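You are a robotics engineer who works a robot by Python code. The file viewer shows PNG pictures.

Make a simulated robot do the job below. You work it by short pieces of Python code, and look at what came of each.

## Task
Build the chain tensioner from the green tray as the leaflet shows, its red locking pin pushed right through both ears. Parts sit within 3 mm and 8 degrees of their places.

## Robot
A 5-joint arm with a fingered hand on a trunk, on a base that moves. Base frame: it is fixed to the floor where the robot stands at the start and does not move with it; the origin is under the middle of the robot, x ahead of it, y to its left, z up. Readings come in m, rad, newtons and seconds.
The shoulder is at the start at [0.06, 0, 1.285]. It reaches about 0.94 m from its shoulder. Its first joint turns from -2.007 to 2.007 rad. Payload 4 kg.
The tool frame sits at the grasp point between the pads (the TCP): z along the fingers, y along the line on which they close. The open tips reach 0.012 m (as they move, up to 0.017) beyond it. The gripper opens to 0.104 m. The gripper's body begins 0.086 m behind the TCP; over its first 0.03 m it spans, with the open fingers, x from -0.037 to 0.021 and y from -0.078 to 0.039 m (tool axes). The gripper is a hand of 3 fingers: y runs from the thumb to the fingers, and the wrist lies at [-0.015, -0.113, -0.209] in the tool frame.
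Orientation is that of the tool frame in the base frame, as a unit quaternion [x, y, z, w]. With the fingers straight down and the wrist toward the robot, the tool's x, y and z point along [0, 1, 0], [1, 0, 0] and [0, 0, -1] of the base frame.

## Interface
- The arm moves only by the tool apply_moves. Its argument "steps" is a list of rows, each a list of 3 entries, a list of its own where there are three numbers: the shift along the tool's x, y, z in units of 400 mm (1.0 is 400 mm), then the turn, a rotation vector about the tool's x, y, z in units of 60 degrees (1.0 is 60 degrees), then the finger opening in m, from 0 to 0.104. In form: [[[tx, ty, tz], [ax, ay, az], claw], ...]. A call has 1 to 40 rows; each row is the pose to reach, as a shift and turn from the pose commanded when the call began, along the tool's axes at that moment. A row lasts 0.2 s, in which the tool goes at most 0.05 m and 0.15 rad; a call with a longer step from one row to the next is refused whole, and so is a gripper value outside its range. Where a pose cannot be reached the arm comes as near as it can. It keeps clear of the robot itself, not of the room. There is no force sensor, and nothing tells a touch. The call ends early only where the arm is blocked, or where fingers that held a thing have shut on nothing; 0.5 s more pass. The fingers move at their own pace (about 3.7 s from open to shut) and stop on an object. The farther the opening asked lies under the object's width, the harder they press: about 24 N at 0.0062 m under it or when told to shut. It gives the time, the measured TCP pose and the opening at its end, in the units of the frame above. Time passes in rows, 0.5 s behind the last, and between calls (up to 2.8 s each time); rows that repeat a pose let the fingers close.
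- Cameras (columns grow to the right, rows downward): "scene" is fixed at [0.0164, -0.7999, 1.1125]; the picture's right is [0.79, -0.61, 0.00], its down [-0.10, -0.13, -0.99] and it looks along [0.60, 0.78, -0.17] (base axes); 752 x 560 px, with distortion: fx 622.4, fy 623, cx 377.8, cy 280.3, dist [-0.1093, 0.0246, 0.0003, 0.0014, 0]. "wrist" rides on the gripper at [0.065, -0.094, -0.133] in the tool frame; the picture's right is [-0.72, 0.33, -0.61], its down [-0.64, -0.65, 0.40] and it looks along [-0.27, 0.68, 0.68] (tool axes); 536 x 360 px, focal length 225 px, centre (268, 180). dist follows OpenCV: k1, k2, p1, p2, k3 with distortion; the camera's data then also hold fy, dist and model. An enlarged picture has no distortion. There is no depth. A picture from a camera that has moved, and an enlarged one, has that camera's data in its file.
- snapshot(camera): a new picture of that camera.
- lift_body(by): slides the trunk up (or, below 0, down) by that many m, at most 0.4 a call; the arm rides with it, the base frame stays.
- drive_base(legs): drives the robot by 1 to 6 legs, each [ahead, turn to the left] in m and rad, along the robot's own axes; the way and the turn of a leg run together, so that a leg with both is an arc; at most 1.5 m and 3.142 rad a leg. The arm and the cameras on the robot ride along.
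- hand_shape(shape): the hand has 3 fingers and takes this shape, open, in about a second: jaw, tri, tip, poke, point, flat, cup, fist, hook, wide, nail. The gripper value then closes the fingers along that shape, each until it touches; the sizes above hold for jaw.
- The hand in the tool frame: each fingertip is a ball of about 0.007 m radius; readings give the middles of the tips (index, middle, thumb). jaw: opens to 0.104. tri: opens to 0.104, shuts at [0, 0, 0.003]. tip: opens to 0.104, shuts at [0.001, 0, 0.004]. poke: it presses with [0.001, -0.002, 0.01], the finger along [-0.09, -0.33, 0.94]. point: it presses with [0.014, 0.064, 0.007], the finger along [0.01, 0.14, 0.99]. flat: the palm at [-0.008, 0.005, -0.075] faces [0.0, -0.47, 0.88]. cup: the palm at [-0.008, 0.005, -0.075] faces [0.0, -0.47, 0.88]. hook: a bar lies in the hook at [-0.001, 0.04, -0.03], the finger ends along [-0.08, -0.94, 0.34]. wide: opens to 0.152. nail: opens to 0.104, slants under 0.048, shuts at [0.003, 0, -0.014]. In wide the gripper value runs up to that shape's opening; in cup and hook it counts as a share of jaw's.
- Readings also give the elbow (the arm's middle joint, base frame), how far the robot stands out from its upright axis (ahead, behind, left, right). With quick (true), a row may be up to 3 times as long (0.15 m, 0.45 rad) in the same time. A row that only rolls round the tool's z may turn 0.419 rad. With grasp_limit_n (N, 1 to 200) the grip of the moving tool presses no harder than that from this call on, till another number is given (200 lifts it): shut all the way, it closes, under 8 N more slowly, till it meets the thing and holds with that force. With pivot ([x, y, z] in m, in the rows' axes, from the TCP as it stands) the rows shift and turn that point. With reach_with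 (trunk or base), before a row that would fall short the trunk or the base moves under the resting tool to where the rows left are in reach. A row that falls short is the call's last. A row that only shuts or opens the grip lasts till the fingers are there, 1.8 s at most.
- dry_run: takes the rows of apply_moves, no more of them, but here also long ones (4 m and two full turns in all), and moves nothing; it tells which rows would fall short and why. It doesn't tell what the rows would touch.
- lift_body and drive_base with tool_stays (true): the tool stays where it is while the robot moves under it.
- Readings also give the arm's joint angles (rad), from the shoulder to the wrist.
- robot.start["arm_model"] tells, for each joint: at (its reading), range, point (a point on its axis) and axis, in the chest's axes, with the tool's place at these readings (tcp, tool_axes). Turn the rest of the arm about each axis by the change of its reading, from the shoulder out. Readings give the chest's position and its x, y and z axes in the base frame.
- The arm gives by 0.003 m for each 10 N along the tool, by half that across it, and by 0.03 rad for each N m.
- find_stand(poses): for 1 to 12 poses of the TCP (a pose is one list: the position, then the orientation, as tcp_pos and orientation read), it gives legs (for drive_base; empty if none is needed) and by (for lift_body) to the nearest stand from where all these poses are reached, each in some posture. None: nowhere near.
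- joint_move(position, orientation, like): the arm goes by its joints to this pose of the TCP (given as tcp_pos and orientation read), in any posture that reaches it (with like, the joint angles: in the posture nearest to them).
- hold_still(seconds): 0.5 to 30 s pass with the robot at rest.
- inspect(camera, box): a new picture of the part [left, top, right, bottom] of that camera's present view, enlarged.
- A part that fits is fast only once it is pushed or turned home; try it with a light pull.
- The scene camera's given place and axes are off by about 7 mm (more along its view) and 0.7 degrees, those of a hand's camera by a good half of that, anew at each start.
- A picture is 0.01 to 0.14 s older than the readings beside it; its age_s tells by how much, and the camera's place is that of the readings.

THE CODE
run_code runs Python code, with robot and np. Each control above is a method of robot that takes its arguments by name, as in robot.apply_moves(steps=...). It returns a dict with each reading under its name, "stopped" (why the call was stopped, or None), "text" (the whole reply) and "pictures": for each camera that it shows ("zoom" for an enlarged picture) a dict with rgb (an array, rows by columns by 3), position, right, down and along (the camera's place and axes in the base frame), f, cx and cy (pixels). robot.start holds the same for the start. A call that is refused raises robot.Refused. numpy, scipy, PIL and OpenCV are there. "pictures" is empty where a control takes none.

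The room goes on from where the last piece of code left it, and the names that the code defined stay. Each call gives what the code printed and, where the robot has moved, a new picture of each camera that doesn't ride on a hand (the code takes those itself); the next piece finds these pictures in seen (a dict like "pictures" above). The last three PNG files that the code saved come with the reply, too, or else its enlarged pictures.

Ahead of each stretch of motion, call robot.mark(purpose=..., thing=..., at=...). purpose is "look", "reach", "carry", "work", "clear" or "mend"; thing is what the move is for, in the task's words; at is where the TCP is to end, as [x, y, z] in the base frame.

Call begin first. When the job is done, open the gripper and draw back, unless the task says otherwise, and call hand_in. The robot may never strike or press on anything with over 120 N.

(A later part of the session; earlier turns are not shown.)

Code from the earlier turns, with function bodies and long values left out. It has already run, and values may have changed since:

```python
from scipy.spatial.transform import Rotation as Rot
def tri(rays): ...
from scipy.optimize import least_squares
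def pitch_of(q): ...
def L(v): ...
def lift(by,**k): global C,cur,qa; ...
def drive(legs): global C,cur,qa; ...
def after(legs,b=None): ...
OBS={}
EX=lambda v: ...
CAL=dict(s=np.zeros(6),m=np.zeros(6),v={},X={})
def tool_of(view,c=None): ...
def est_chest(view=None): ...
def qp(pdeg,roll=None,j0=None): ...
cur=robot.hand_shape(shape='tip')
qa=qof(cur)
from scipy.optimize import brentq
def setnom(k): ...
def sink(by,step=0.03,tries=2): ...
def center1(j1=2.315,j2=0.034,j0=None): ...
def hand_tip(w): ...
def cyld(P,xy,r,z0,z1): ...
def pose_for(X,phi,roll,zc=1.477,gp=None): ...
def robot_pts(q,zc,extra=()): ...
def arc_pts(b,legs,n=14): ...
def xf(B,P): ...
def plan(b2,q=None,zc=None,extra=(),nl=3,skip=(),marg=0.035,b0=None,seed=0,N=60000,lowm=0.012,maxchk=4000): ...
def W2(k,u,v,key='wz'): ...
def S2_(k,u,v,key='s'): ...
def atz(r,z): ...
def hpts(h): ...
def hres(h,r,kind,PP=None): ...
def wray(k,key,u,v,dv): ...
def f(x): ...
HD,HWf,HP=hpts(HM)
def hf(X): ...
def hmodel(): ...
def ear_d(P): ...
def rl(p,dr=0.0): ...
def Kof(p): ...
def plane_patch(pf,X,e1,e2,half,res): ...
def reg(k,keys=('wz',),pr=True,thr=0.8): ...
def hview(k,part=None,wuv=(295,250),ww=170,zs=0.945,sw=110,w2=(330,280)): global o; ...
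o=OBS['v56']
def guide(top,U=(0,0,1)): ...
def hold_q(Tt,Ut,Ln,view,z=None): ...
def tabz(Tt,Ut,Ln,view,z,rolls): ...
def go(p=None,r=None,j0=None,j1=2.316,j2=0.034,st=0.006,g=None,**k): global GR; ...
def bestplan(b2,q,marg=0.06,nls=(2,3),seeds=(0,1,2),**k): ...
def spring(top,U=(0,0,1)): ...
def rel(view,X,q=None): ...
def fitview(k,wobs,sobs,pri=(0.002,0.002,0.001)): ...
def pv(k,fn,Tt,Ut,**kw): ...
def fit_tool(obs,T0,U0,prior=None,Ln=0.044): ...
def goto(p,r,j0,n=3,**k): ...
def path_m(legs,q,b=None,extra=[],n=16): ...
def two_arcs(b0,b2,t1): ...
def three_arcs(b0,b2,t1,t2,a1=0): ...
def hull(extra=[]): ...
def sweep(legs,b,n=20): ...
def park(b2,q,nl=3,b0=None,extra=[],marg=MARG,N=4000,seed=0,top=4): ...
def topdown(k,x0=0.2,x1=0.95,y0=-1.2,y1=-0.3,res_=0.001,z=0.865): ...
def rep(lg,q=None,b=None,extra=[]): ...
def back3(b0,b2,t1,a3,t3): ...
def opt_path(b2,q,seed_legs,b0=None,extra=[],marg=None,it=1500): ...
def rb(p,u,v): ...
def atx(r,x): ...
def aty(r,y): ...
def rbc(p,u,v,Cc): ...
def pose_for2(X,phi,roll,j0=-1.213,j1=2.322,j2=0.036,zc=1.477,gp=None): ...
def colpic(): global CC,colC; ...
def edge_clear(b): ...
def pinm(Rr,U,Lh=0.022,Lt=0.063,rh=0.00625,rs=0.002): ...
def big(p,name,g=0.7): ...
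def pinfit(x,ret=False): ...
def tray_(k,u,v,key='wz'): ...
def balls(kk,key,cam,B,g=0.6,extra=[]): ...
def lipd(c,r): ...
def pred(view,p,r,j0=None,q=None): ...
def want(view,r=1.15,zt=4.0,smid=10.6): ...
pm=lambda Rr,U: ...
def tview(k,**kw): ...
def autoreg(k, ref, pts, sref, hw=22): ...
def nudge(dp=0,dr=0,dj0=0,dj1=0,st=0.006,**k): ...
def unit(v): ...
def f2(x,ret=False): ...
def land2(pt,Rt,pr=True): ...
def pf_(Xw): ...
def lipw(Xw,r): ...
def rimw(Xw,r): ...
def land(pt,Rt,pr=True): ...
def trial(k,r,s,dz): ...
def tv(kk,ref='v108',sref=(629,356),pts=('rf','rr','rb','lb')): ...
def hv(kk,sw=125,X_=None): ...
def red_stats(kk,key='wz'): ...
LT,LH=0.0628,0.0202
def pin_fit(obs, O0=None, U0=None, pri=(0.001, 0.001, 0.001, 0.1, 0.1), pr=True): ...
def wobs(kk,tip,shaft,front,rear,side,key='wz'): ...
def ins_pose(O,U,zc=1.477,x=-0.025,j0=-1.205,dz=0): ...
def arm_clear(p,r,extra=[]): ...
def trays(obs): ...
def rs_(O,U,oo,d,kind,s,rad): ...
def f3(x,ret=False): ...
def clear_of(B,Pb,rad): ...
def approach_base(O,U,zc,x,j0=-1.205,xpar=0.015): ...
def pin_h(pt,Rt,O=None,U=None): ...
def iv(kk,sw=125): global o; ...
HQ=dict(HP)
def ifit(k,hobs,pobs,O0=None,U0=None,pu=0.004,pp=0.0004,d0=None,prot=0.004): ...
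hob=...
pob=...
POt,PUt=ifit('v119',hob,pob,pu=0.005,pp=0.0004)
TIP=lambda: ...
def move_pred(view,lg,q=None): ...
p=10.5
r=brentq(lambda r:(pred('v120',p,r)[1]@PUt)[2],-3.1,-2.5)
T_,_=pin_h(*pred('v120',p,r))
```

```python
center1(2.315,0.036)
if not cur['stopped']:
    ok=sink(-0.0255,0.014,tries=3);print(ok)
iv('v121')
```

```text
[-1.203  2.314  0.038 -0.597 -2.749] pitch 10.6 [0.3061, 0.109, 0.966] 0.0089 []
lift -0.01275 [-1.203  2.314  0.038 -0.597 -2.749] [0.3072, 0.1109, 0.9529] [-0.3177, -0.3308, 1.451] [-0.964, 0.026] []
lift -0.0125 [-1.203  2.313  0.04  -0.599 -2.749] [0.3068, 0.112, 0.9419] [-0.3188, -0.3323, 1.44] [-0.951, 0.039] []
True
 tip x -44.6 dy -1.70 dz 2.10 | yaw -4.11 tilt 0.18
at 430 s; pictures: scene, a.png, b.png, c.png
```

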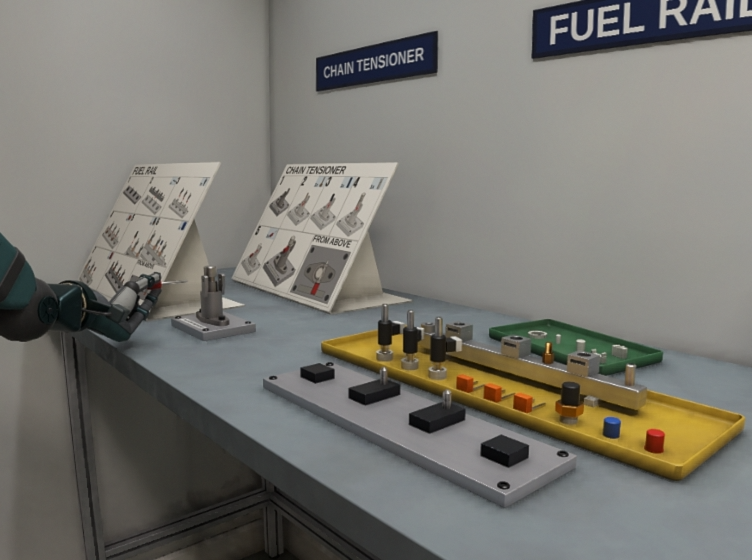

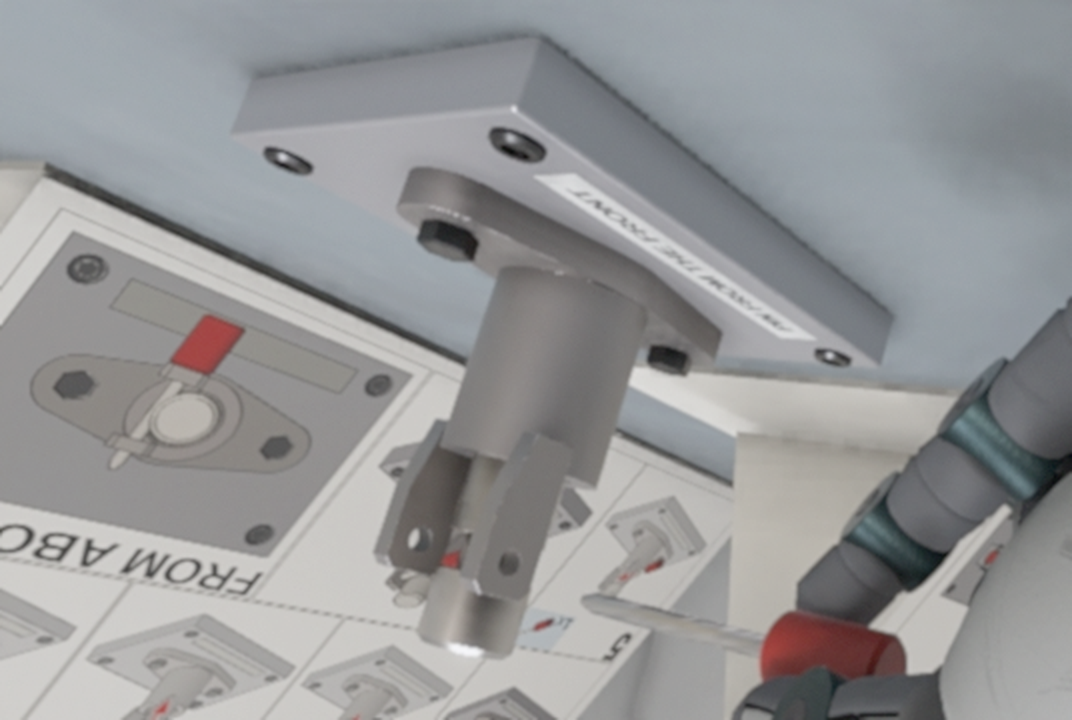

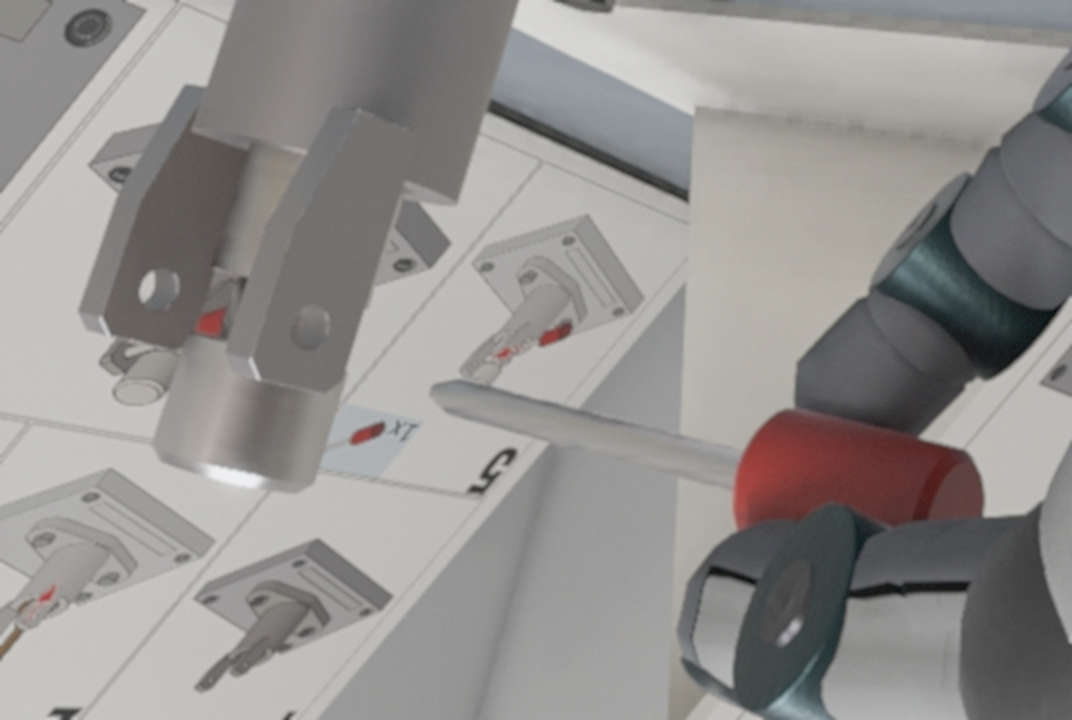

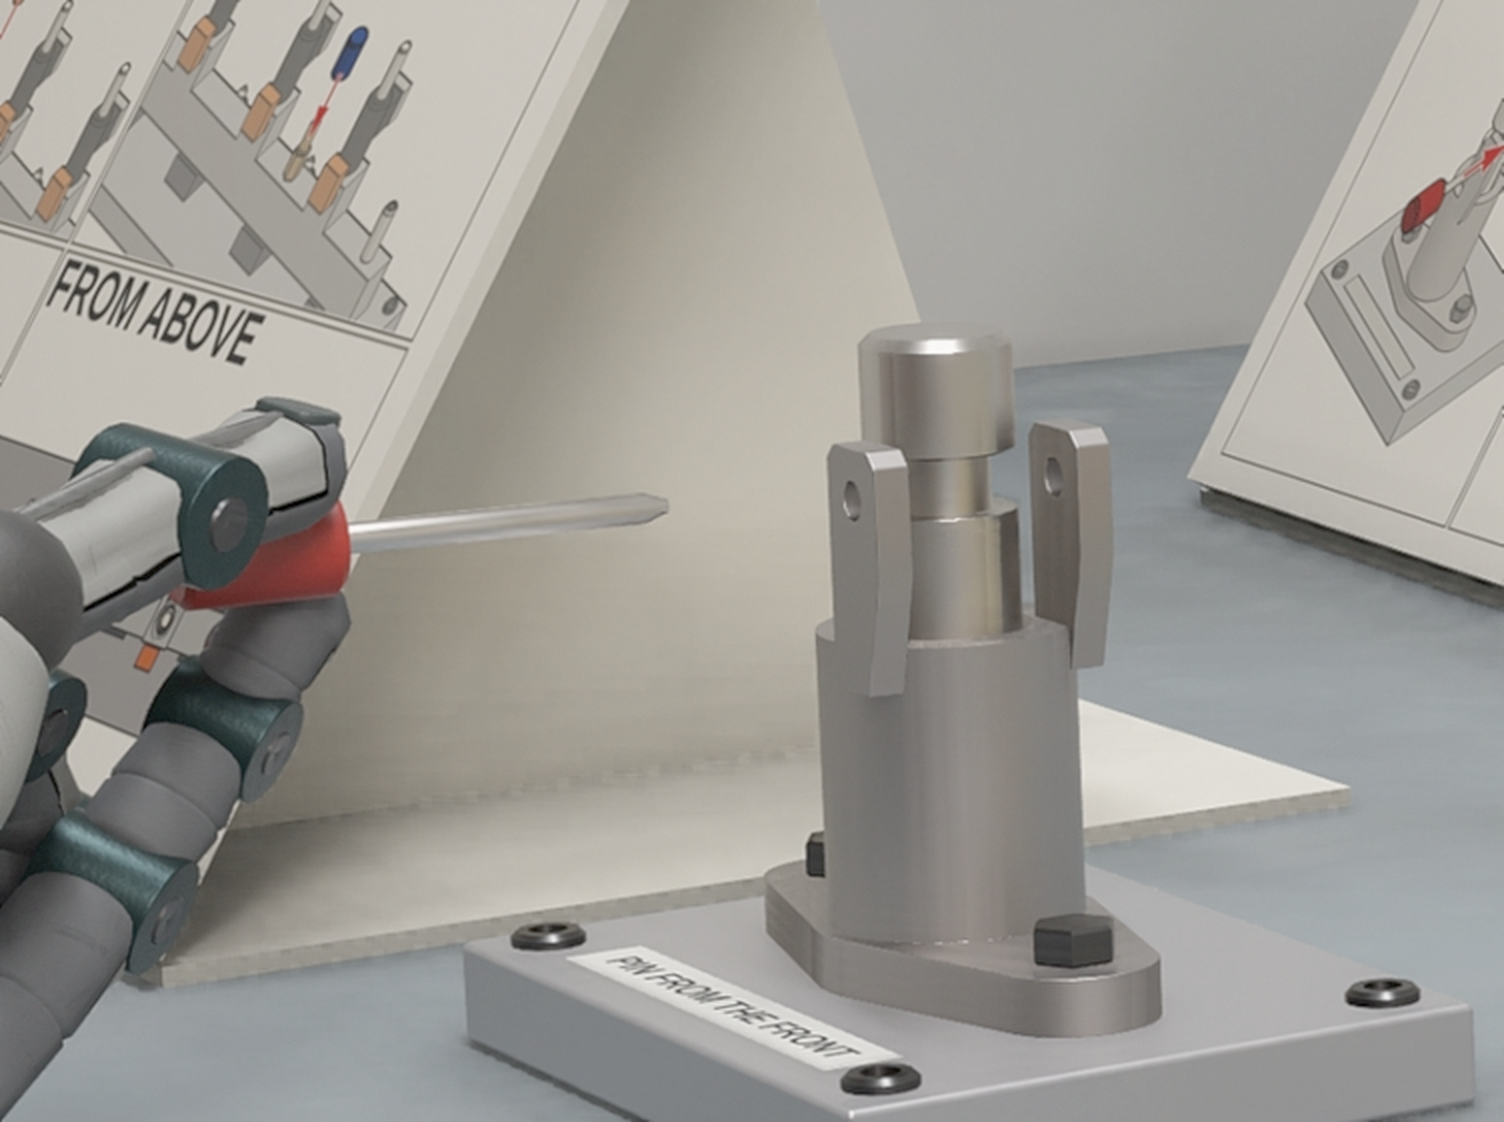

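```python
hob=[('FR','w2',517,145),('RR','w2',288,161),('FL','w2',832,357),('bL','w2',666,367),('h1','wz',310.5,326),('h2','wz',159,289),('ebr','wz',360,111)]
PW_=[('wz',432,393,'c',LT,0),('wz',790,410,'r',LH-.001,.0069),('wz',734,500,'r',LH-.001,.0069),('wz',984,497,'r',0,.006),('wz',520,393,'s',0,.002),('wz',520,434,'s',0,.002),('wz',720,445,'s',0,.002),('wz',720,486,'s',0,.002)]
pob=PW_+[('s',667,505.5,'c',LT,0),('s',370,522,'s',0,.002),('s',370,552,'s',0,.002),('s',630,495,'s',0,.002),('s',630,526,'s',0,.002),('s',260,604,'s',0,.0069),('s',351,545,'r',LH-.001,.0069)]
d0=CAL['v']['v119']
O,U=ifit('v121',hob,pob,pu=0.0005,pp=0.00005,d0=d0)
O,U=ifit('v121',hob,pob,pu=0.02,pp=0.001,d0=d0)
O,U=ifit('v121',hob,pob,d0=d0)
def ishow(k,O=None,U=None):
    O=POt if O is None else O;U=PUt if U is None else U;pt,Rt=tool_of(k);e=pinm(pt+Rt@O,Rt@U,LH,LT,0.0069,0.002)+hmodel()[2:]
    balls(k,'wz','w',[],extra=e).save('b.png');balls(k,'s','s',[],extra=e).save('c.png')
ishow('v121',O,U)
print(hf(tri([W2('v121',432,393),S2_('v121',667,505.5)])[0]))
```

```text
res [-0.28  0.25 -0.17 -0.01  0.06  0.09  0.01 -0.01 -0.03 -0.11  0.09 -0.02 -0.26  0.26 -0.01  0.17 -0.2   0.12  0.01 -0.01  0.    0.31 -0.27 -0.4   0.03  0.08
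  0.1   0.05 -0.06  0.05 -0.45 -0.04  0.14  0.71 -0.2  -0.18 -0.27  0.21 -0.08  0.62]
dv [ 0.0008 -0.0028  0.0011  0.0055 -0.0013  0.0022] dpin [ 0.0001  0.0001 -0.      0.0002  0.0002] sd [0.0001 0.0002 0.0001 0.0012 0.0008 0.0015 0.     0.     0.     0.0005 0.0005]
 tip x -44.0 dy -4.46 dz 3.12 | yaw -3.99 tilt 0.23
res [-0.13  0.08 -0.13  0.    0.08  0.15  0.05 -0.05 -0.06 -0.13  0.11 -0.03 -0.19  0.2  -0.08  0.11 -0.13  0.1   0.07 -0.07 -0.01  0.34 -0.29 -0.23  0.23  0.37
  0.15 -0.02 -0.03 -0.04 -0.4   0.01  0.09  0.53 -0.18 -0.21 -0.23  0.16 -0.11  0.55]
dv [ 0.0011 -0.0025  0.0014  0.0036  0.0018  0.0021] dpin [ 0.0008 -0.0008 -0.0013 -0.0087  0.0049] sd [0.0002 0.0002 0.0001 0.0012 0.0011 0.0015 0.0002 0.0002 0.0003 0.0033 0.0026]
 tip x -44.4 dy -5.14 dz 3.22 | yaw -3.42 tilt 0.11
res [-0.2   0.17 -0.14 -0.01  0.08  0.1   0.02 -0.02 -0.03 -0.13  0.1  -0.03 -0.21  0.21 -0.02  0.15 -0.18  0.11  0.05 -0.05  0.01  0.35 -0.31 -0.23  0.19  0.22
  0.1  -0.02 -0.   -0.04 -0.37 -0.    0.12  0.68 -0.19 -0.19 -0.24  0.17 -0.08  0.6 ]
dv [ 0.0009 -0.0026  0.0012  0.0044  0.0004  0.0019] dpin [ 0.0004 -0.0002 -0.0005 -0.0027  0.0013] sd [0.0001 0.0002 0.0001 0.0012 0.001  0.0015 0.0001 0.0002 0.0002 0.0023 0.002 ]
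 tip x -44.2 dy -4.82 dz 3.16 | yaw -3.83 tilt 0.18
[-0.0452 -0.0154  0.9456]
at 430 s; pictures: b.png, c.png
```

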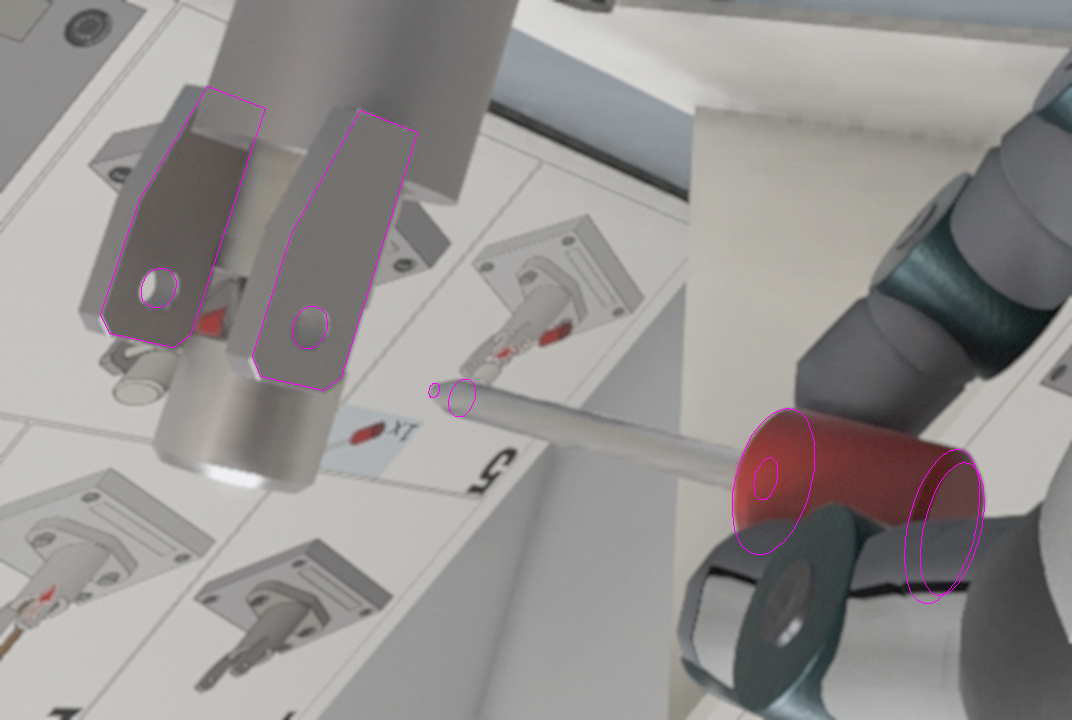

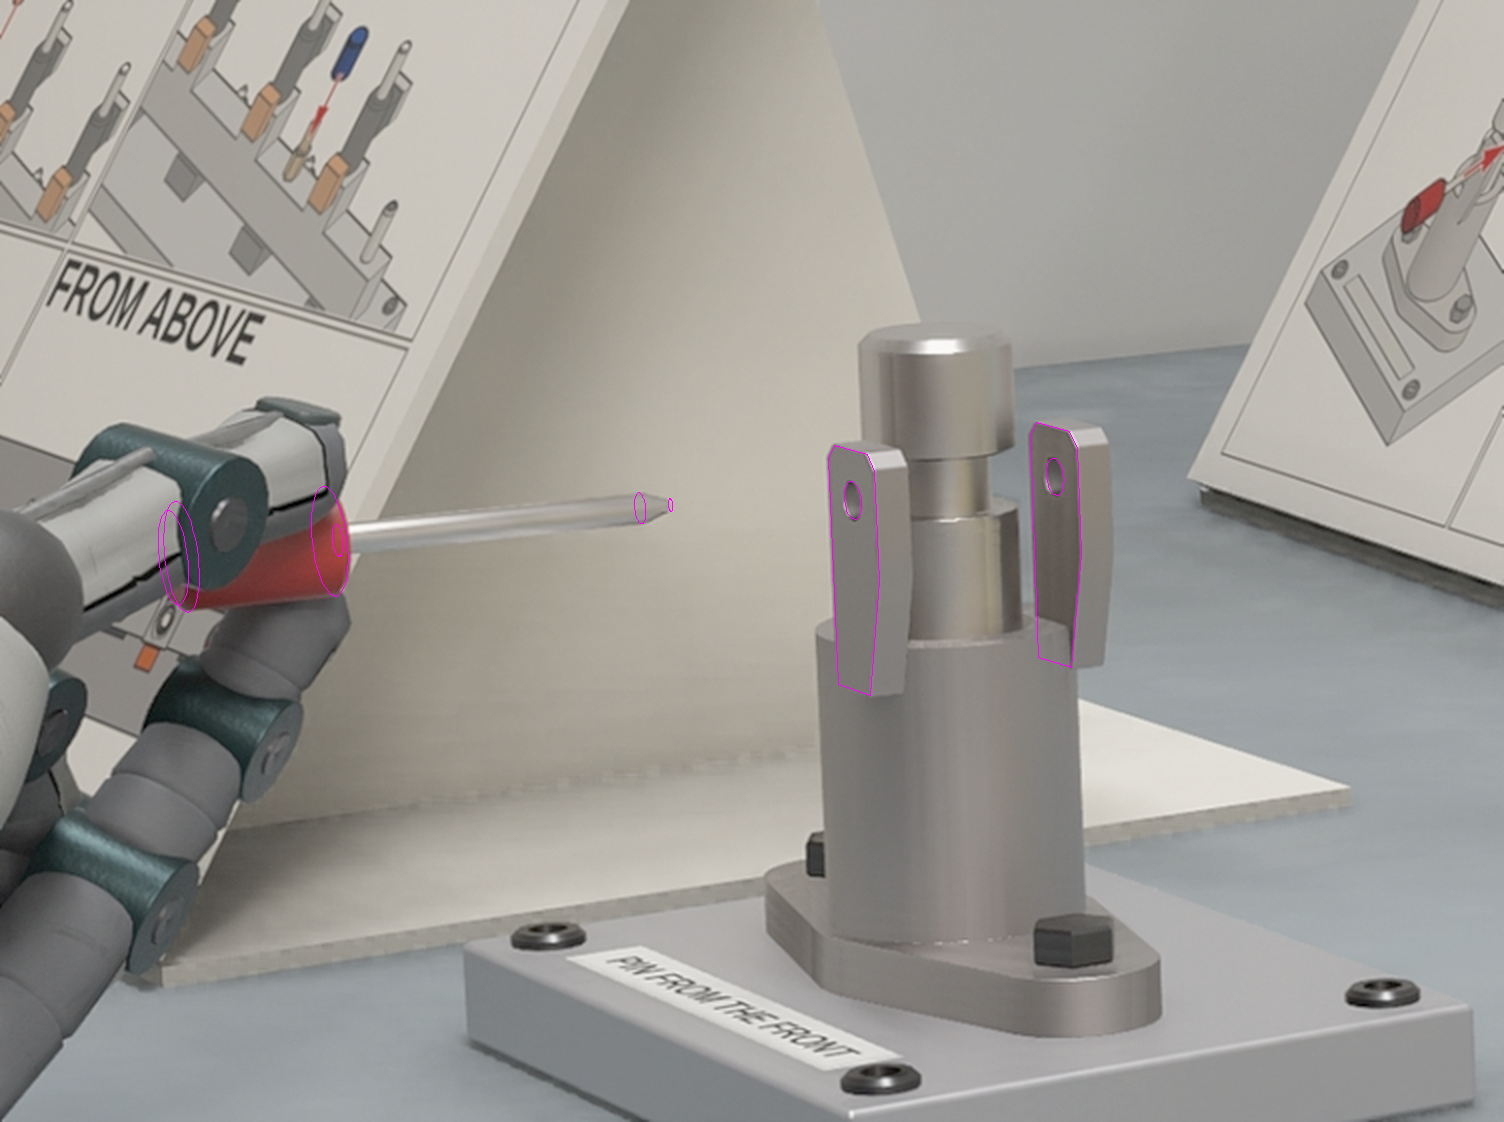

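```python
LT=0.0624
PW_[0]=('wz',436,393,'c',LT,0);pob=PW_+[('s',666,505.5,'c',LT,0)]+pob[len(PW_)+1:]
POt,PUt=ifit('v121',hob,pob,d0=d0)
def leg_tip(view,x,dy=0,s=None):
    P=POt+PUt*(LT if s is None else s)
    lg=least_squares(lambda l:(lambda a:a[0]+a[1]@P)(move_pred(view,l))[:2]-HWf(x,-0.00925+dy,0.94)[:2],[0,0]).x;print(lg,end='');pin_h(*move_pred(view,lg));return lg
lg=leg_tip('v121',-0.0215)
robot.mark(purpose='carry',thing='red locking pin',at=L(move_pred('v121',lg)[0]-[0,0,0.003]))
lift(-0.003)
if 2.306<=qa[1]<=2.323:
    drive([lg]);iv('v122')
```

```text
res [-0.19  0.16 -0.14  0.    0.06  0.12  0.04 -0.04 -0.07 -0.11  0.09 -0.05 -0.23  0.24 -0.05  0.14 -0.17  0.1   0.04 -0.05 -0.    0.26 -0.23 -0.13  0.18  0.18
  0.09 -0.06  0.04 -0.06 -0.35  0.02  0.07  0.46 -0.2  -0.18 -0.23  0.17 -0.06  0.45]
dv [ 0.0009 -0.0026  0.0012  0.0046  0.0001  0.002 ] dpin [ 0.0003 -0.0001 -0.0004 -0.0017  0.0011] sd [0.0001 0.0002 0.0001 0.0012 0.001  0.0015 0.0001 0.0002 0.0002 0.0023 0.002 ]
 tip x -44.4 dy -4.56 dz 3.11 | yaw -3.88 tilt 0.17
[0.0449 0.039 ] tip x -21.5 dy 0.05 dz 3.11 | yaw -1.65 tilt 0.17
lift -0.003 [-1.203  2.311  0.042 -0.599 -2.749] [0.3081, 0.1115, 0.9373] [-0.3182, -0.3311, 1.4354] [-0.948, 0.042] []
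drive [-0.2763, -0.3488, -0.437] [-1.203  2.32   0.028 -0.592 -2.749] [0.3289, 0.1145, 0.9381] [] dt 1.4
 tip x -21.7 dy 1.21 dz -3.51 | yaw -1.84 tilt 0.14
at 432 s; pictures: scene, a.png, b.png, c.png
```

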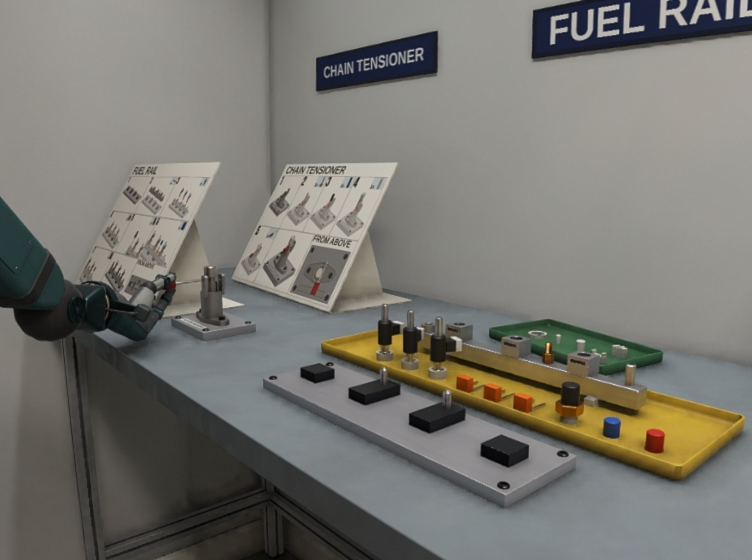

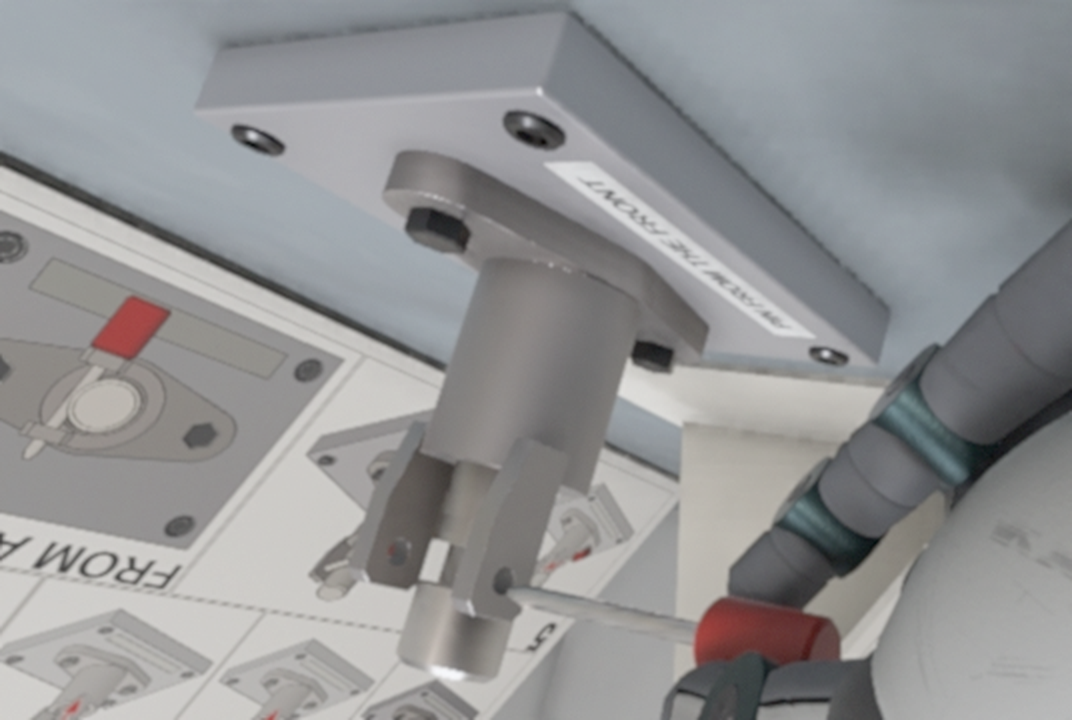

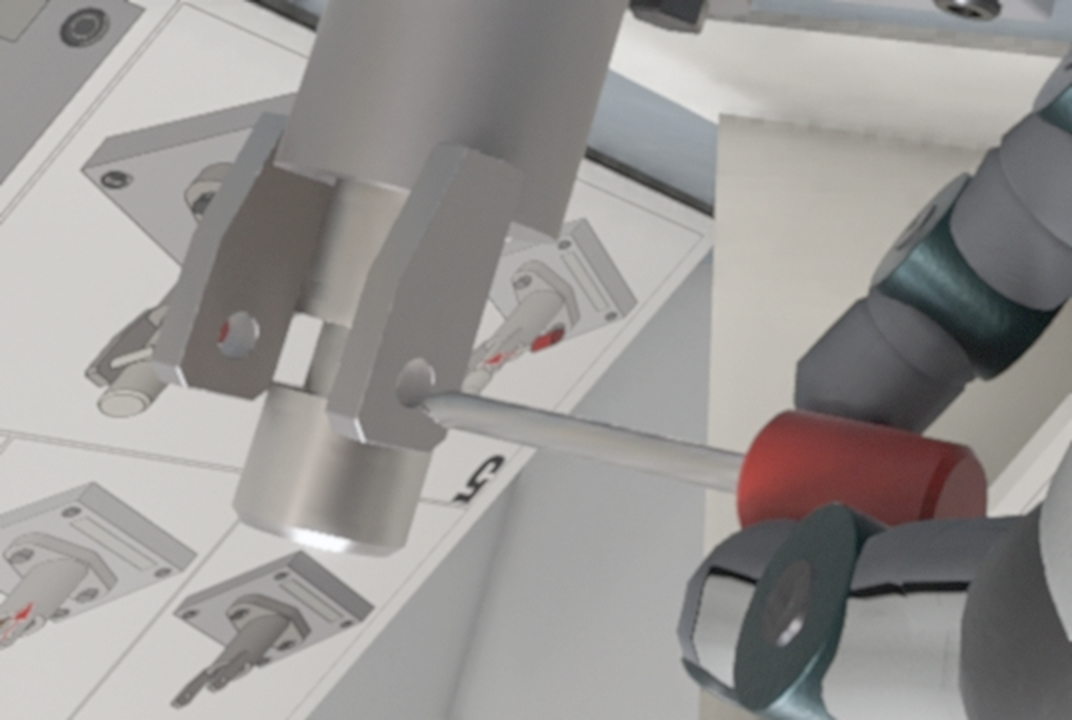

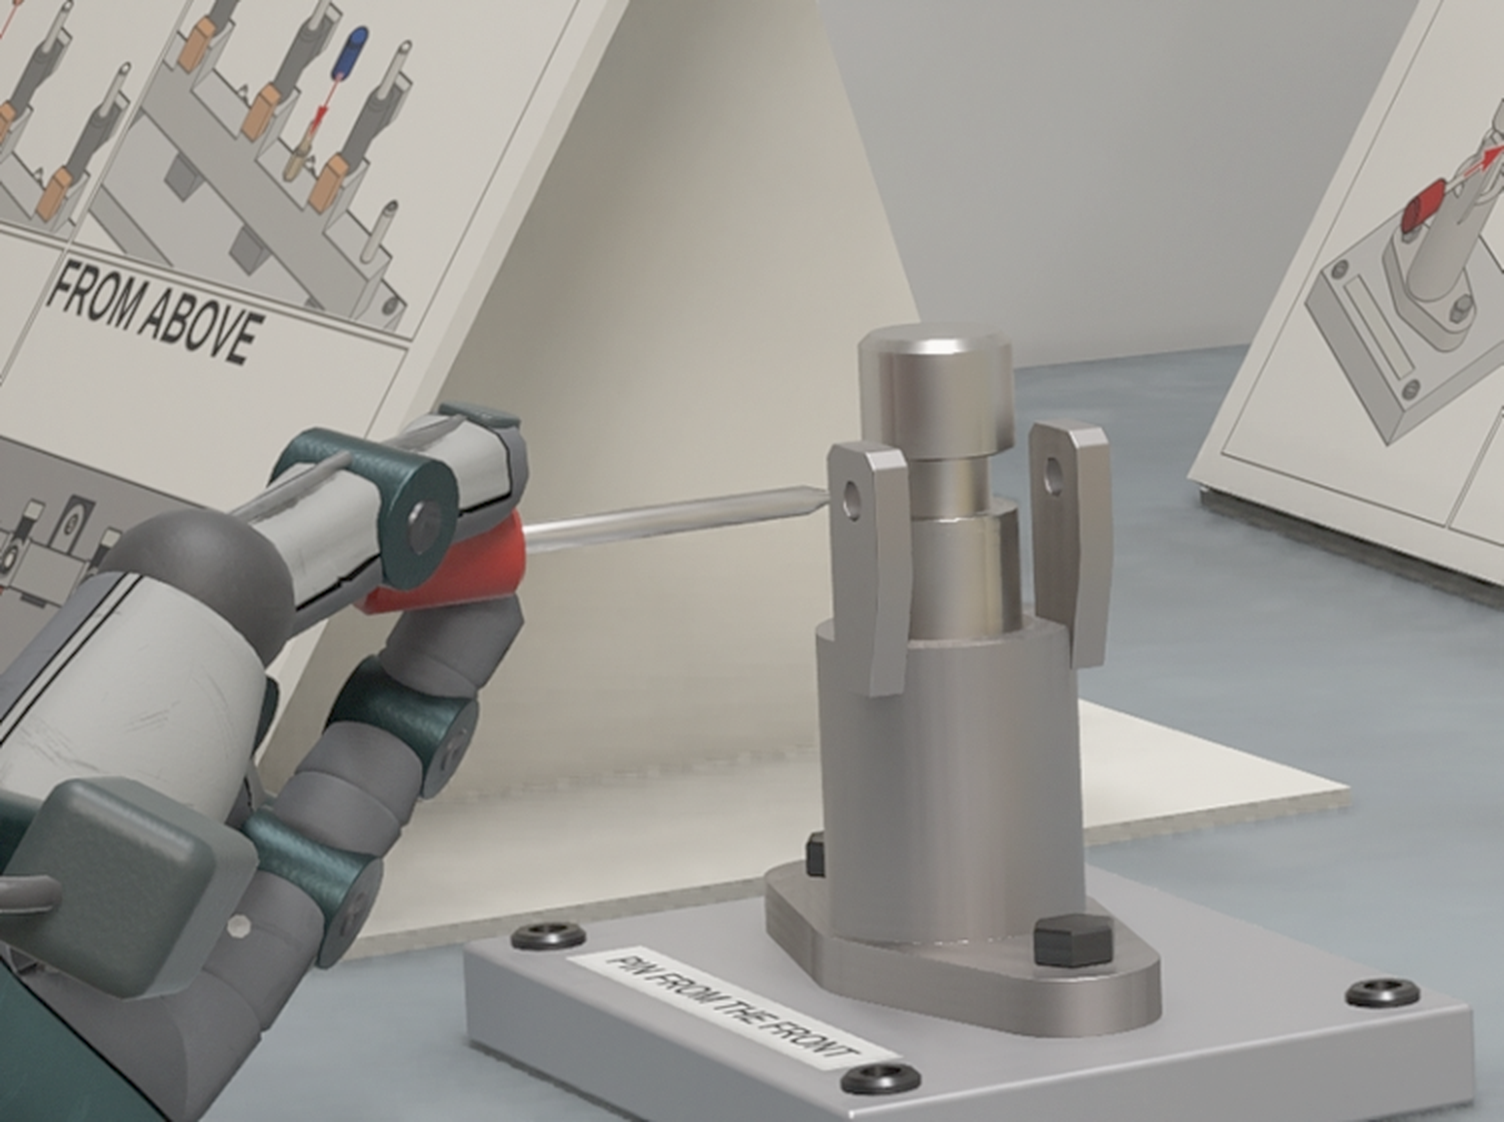

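```python
big(o['w3'],'a.png',0.8)
hob=[('FR','w2',534.5,131),('RR','w2',257.5,140.5),('FL','w2',829,356),('h1','wz',415,383),('h2','wz',239,335),('ebr','wz',468,149)]
PW_=[('wz',425,404.5,'c',LT,0),('wz',793,411,'r',LH-.001,.0069),('wz',737,500,'r',LH-.001,.0069),('wz',987,495,'r',0,.006),('wz',520,402,'s',0,.002),('wz',520,444,'s',0,.002),('wz',720,448,'s',0,.002),('wz',720,490,'s',0,.002)]
pob=PW_+[('s',829,497,'c',LT,0),('s',540,523,'s',0,.002),('s',540,554,'s',0,.002),('s',790,487,'s',0,.002),('s',790,518,'s',0,.002),('s',440,606,'s',0,.0069),('s',526,548,'r',LH-.001,.0069)]
O,U=ifit('v122',hob,pob,pu=0.05,pp=0.0004,d0=CAL['v']['v121']);print(O+U*.013,U,POt+PUt*.013,PUt)
ishow('v122',O,U)
```

```text
res [-0.19  0.1  -0.17  0.05 -0.05  0.06  0.07 -0.05 -0.04 -0.19  0.17 -0.29 -0.1   0.1   0.23  0.03 -0.05 -0.16  0.34 -0.28  0.    0.2   0.29  0.04  0.11  0.01
 -0.13 -0.12 -0.12  0.08  0.16 -0.22  0.11 -0.1   0.12 -0.16  0.4 ]
dv [ 0.001  -0.0019  0.0034  0.0064 -0.003   0.0016] dpin [ 0.0001 -0.     -0.0004  0.0063 -0.0405] sd [0.0001 0.0002 0.0001 0.0015 0.0012 0.0017 0.0001 0.0002 0.0002 0.0031 0.0025]
 tip x -21.2 dy -2.31 dz 1.43 | yaw -3.31 tilt 2.08
[-0.0009 -0.001   0.0026] [0.5686 0.0946 0.8171] [-0.001 -0.001  0.003] [0.5608 0.1348 0.8169]
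at 432 s; pictures: a.png, b.png, c.png
```

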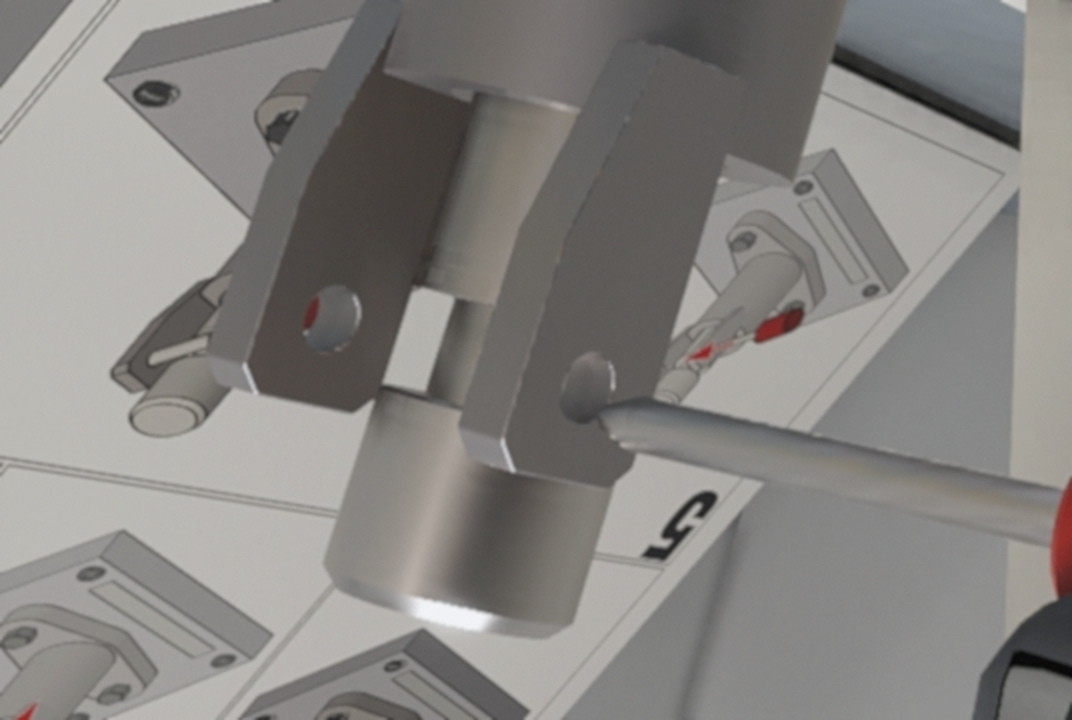

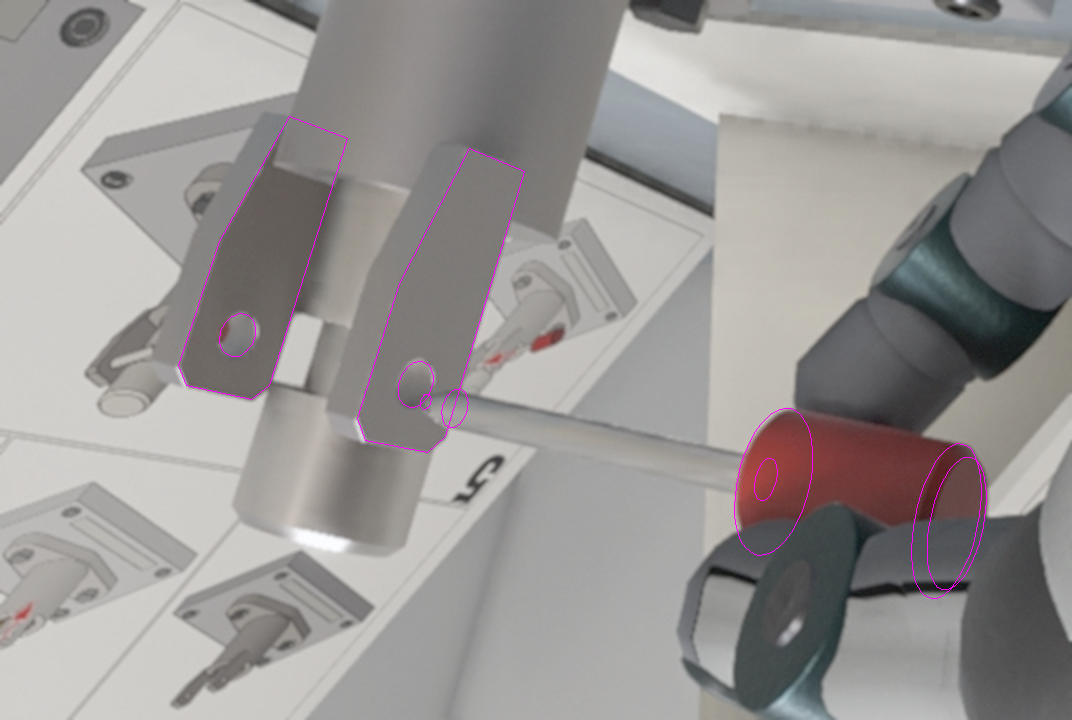

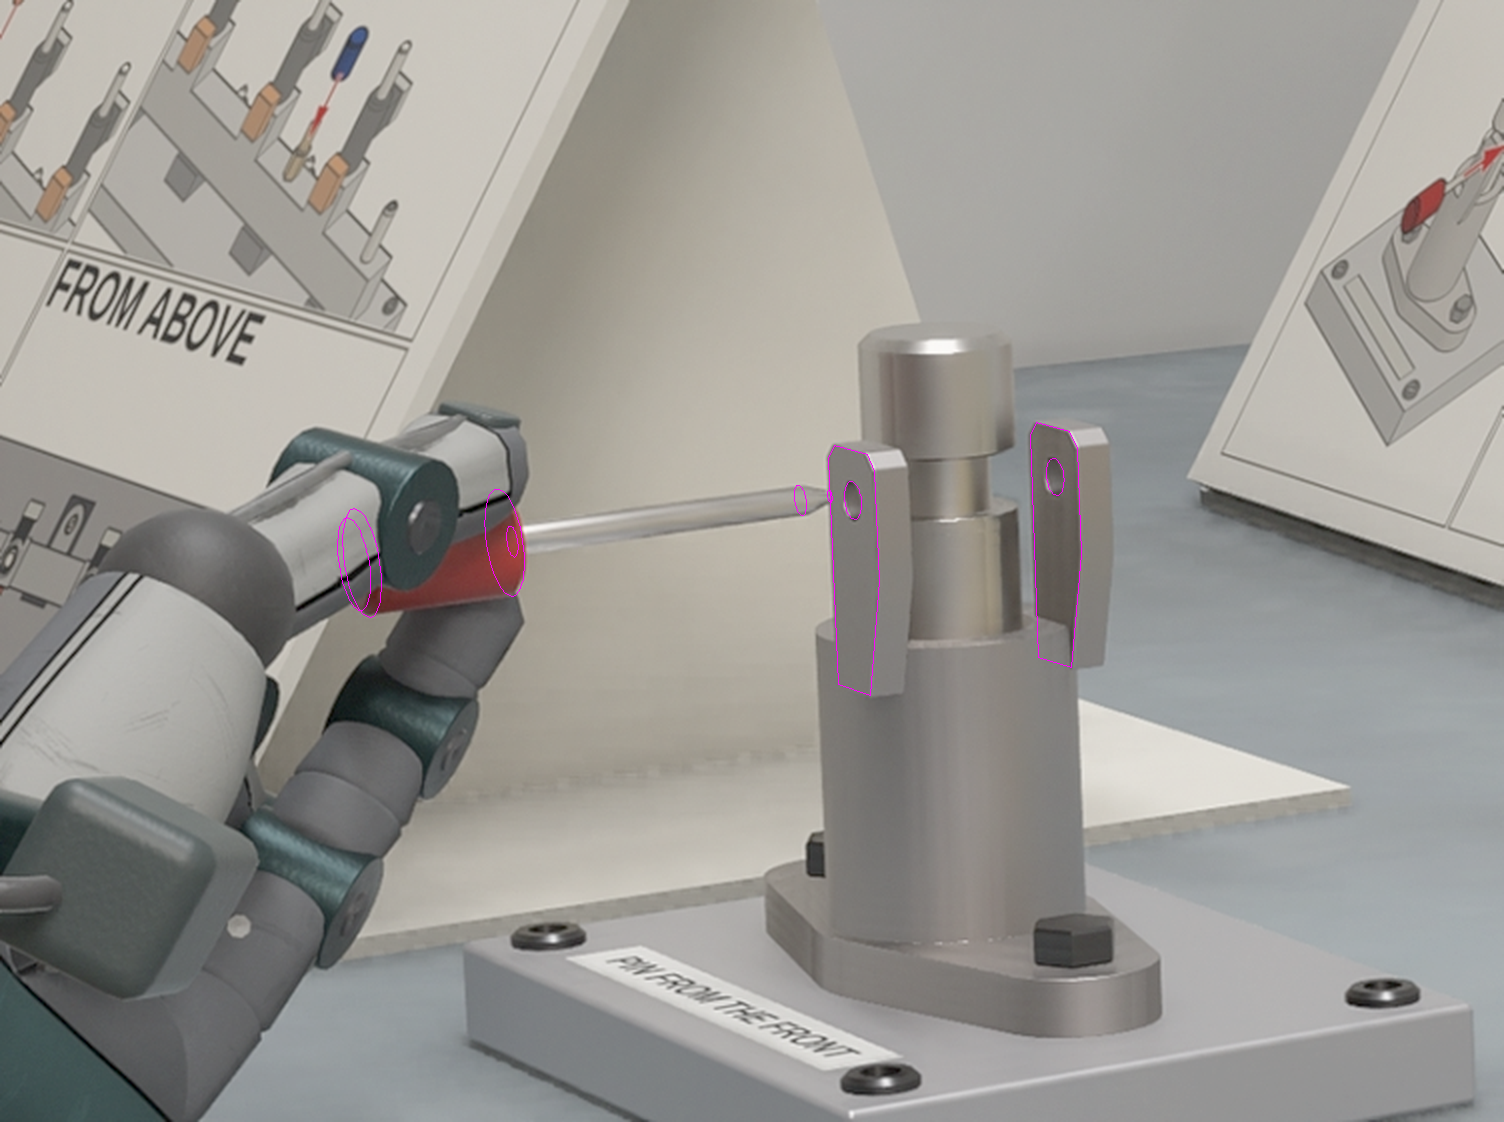

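```python
POt,PUt=O,U
def solve_arm(view,dy=0,dz=0,tilt=0,s=None):
    P=POt+PUt*(LT if s is None else s)
    def f(v):pp,R=pred(view,*v);T=hf(pp+R@P);return [(T[1]+0.00925)*1e3-dy,(T[2]-0.94225)*1e3-dz,np.degrees(np.arcsin((R@PUt)[2]))-tilt]
    v0=np.array([np.degrees(pitch_of(qa)),qa[4],qa[0]]);v=least_squares(f,v0).x;print(v,v-v0,end='');pin_h(*pred(view,*v));return v-v0
d=solve_arm('v122',0,0,0.2)
go(np.degrees(pitch_of(qa))+d[0],qa[4]+d[1],qa[0]+d[2],j1=qa[1]-0.0046,j2=qa[2]+0.009)
iv('v123')
```

```text
[10.1724 -2.6924 -1.2097] [-0.4388  0.0566 -0.0067] tip x -23.3 dy 0.05 dz 0.05 | yaw -3.54 tilt 0.20
[-1.211  2.313  0.038 -0.602 -2.691] pitch 10.2 [0.327, 0.1176, 0.9373] 0.0089 []
 tip x -24.7 dy 3.28 dz -3.68 | yaw -3.56 tilt -0.10
at 433 s; pictures: scene, a.png, b.png, c.png
```

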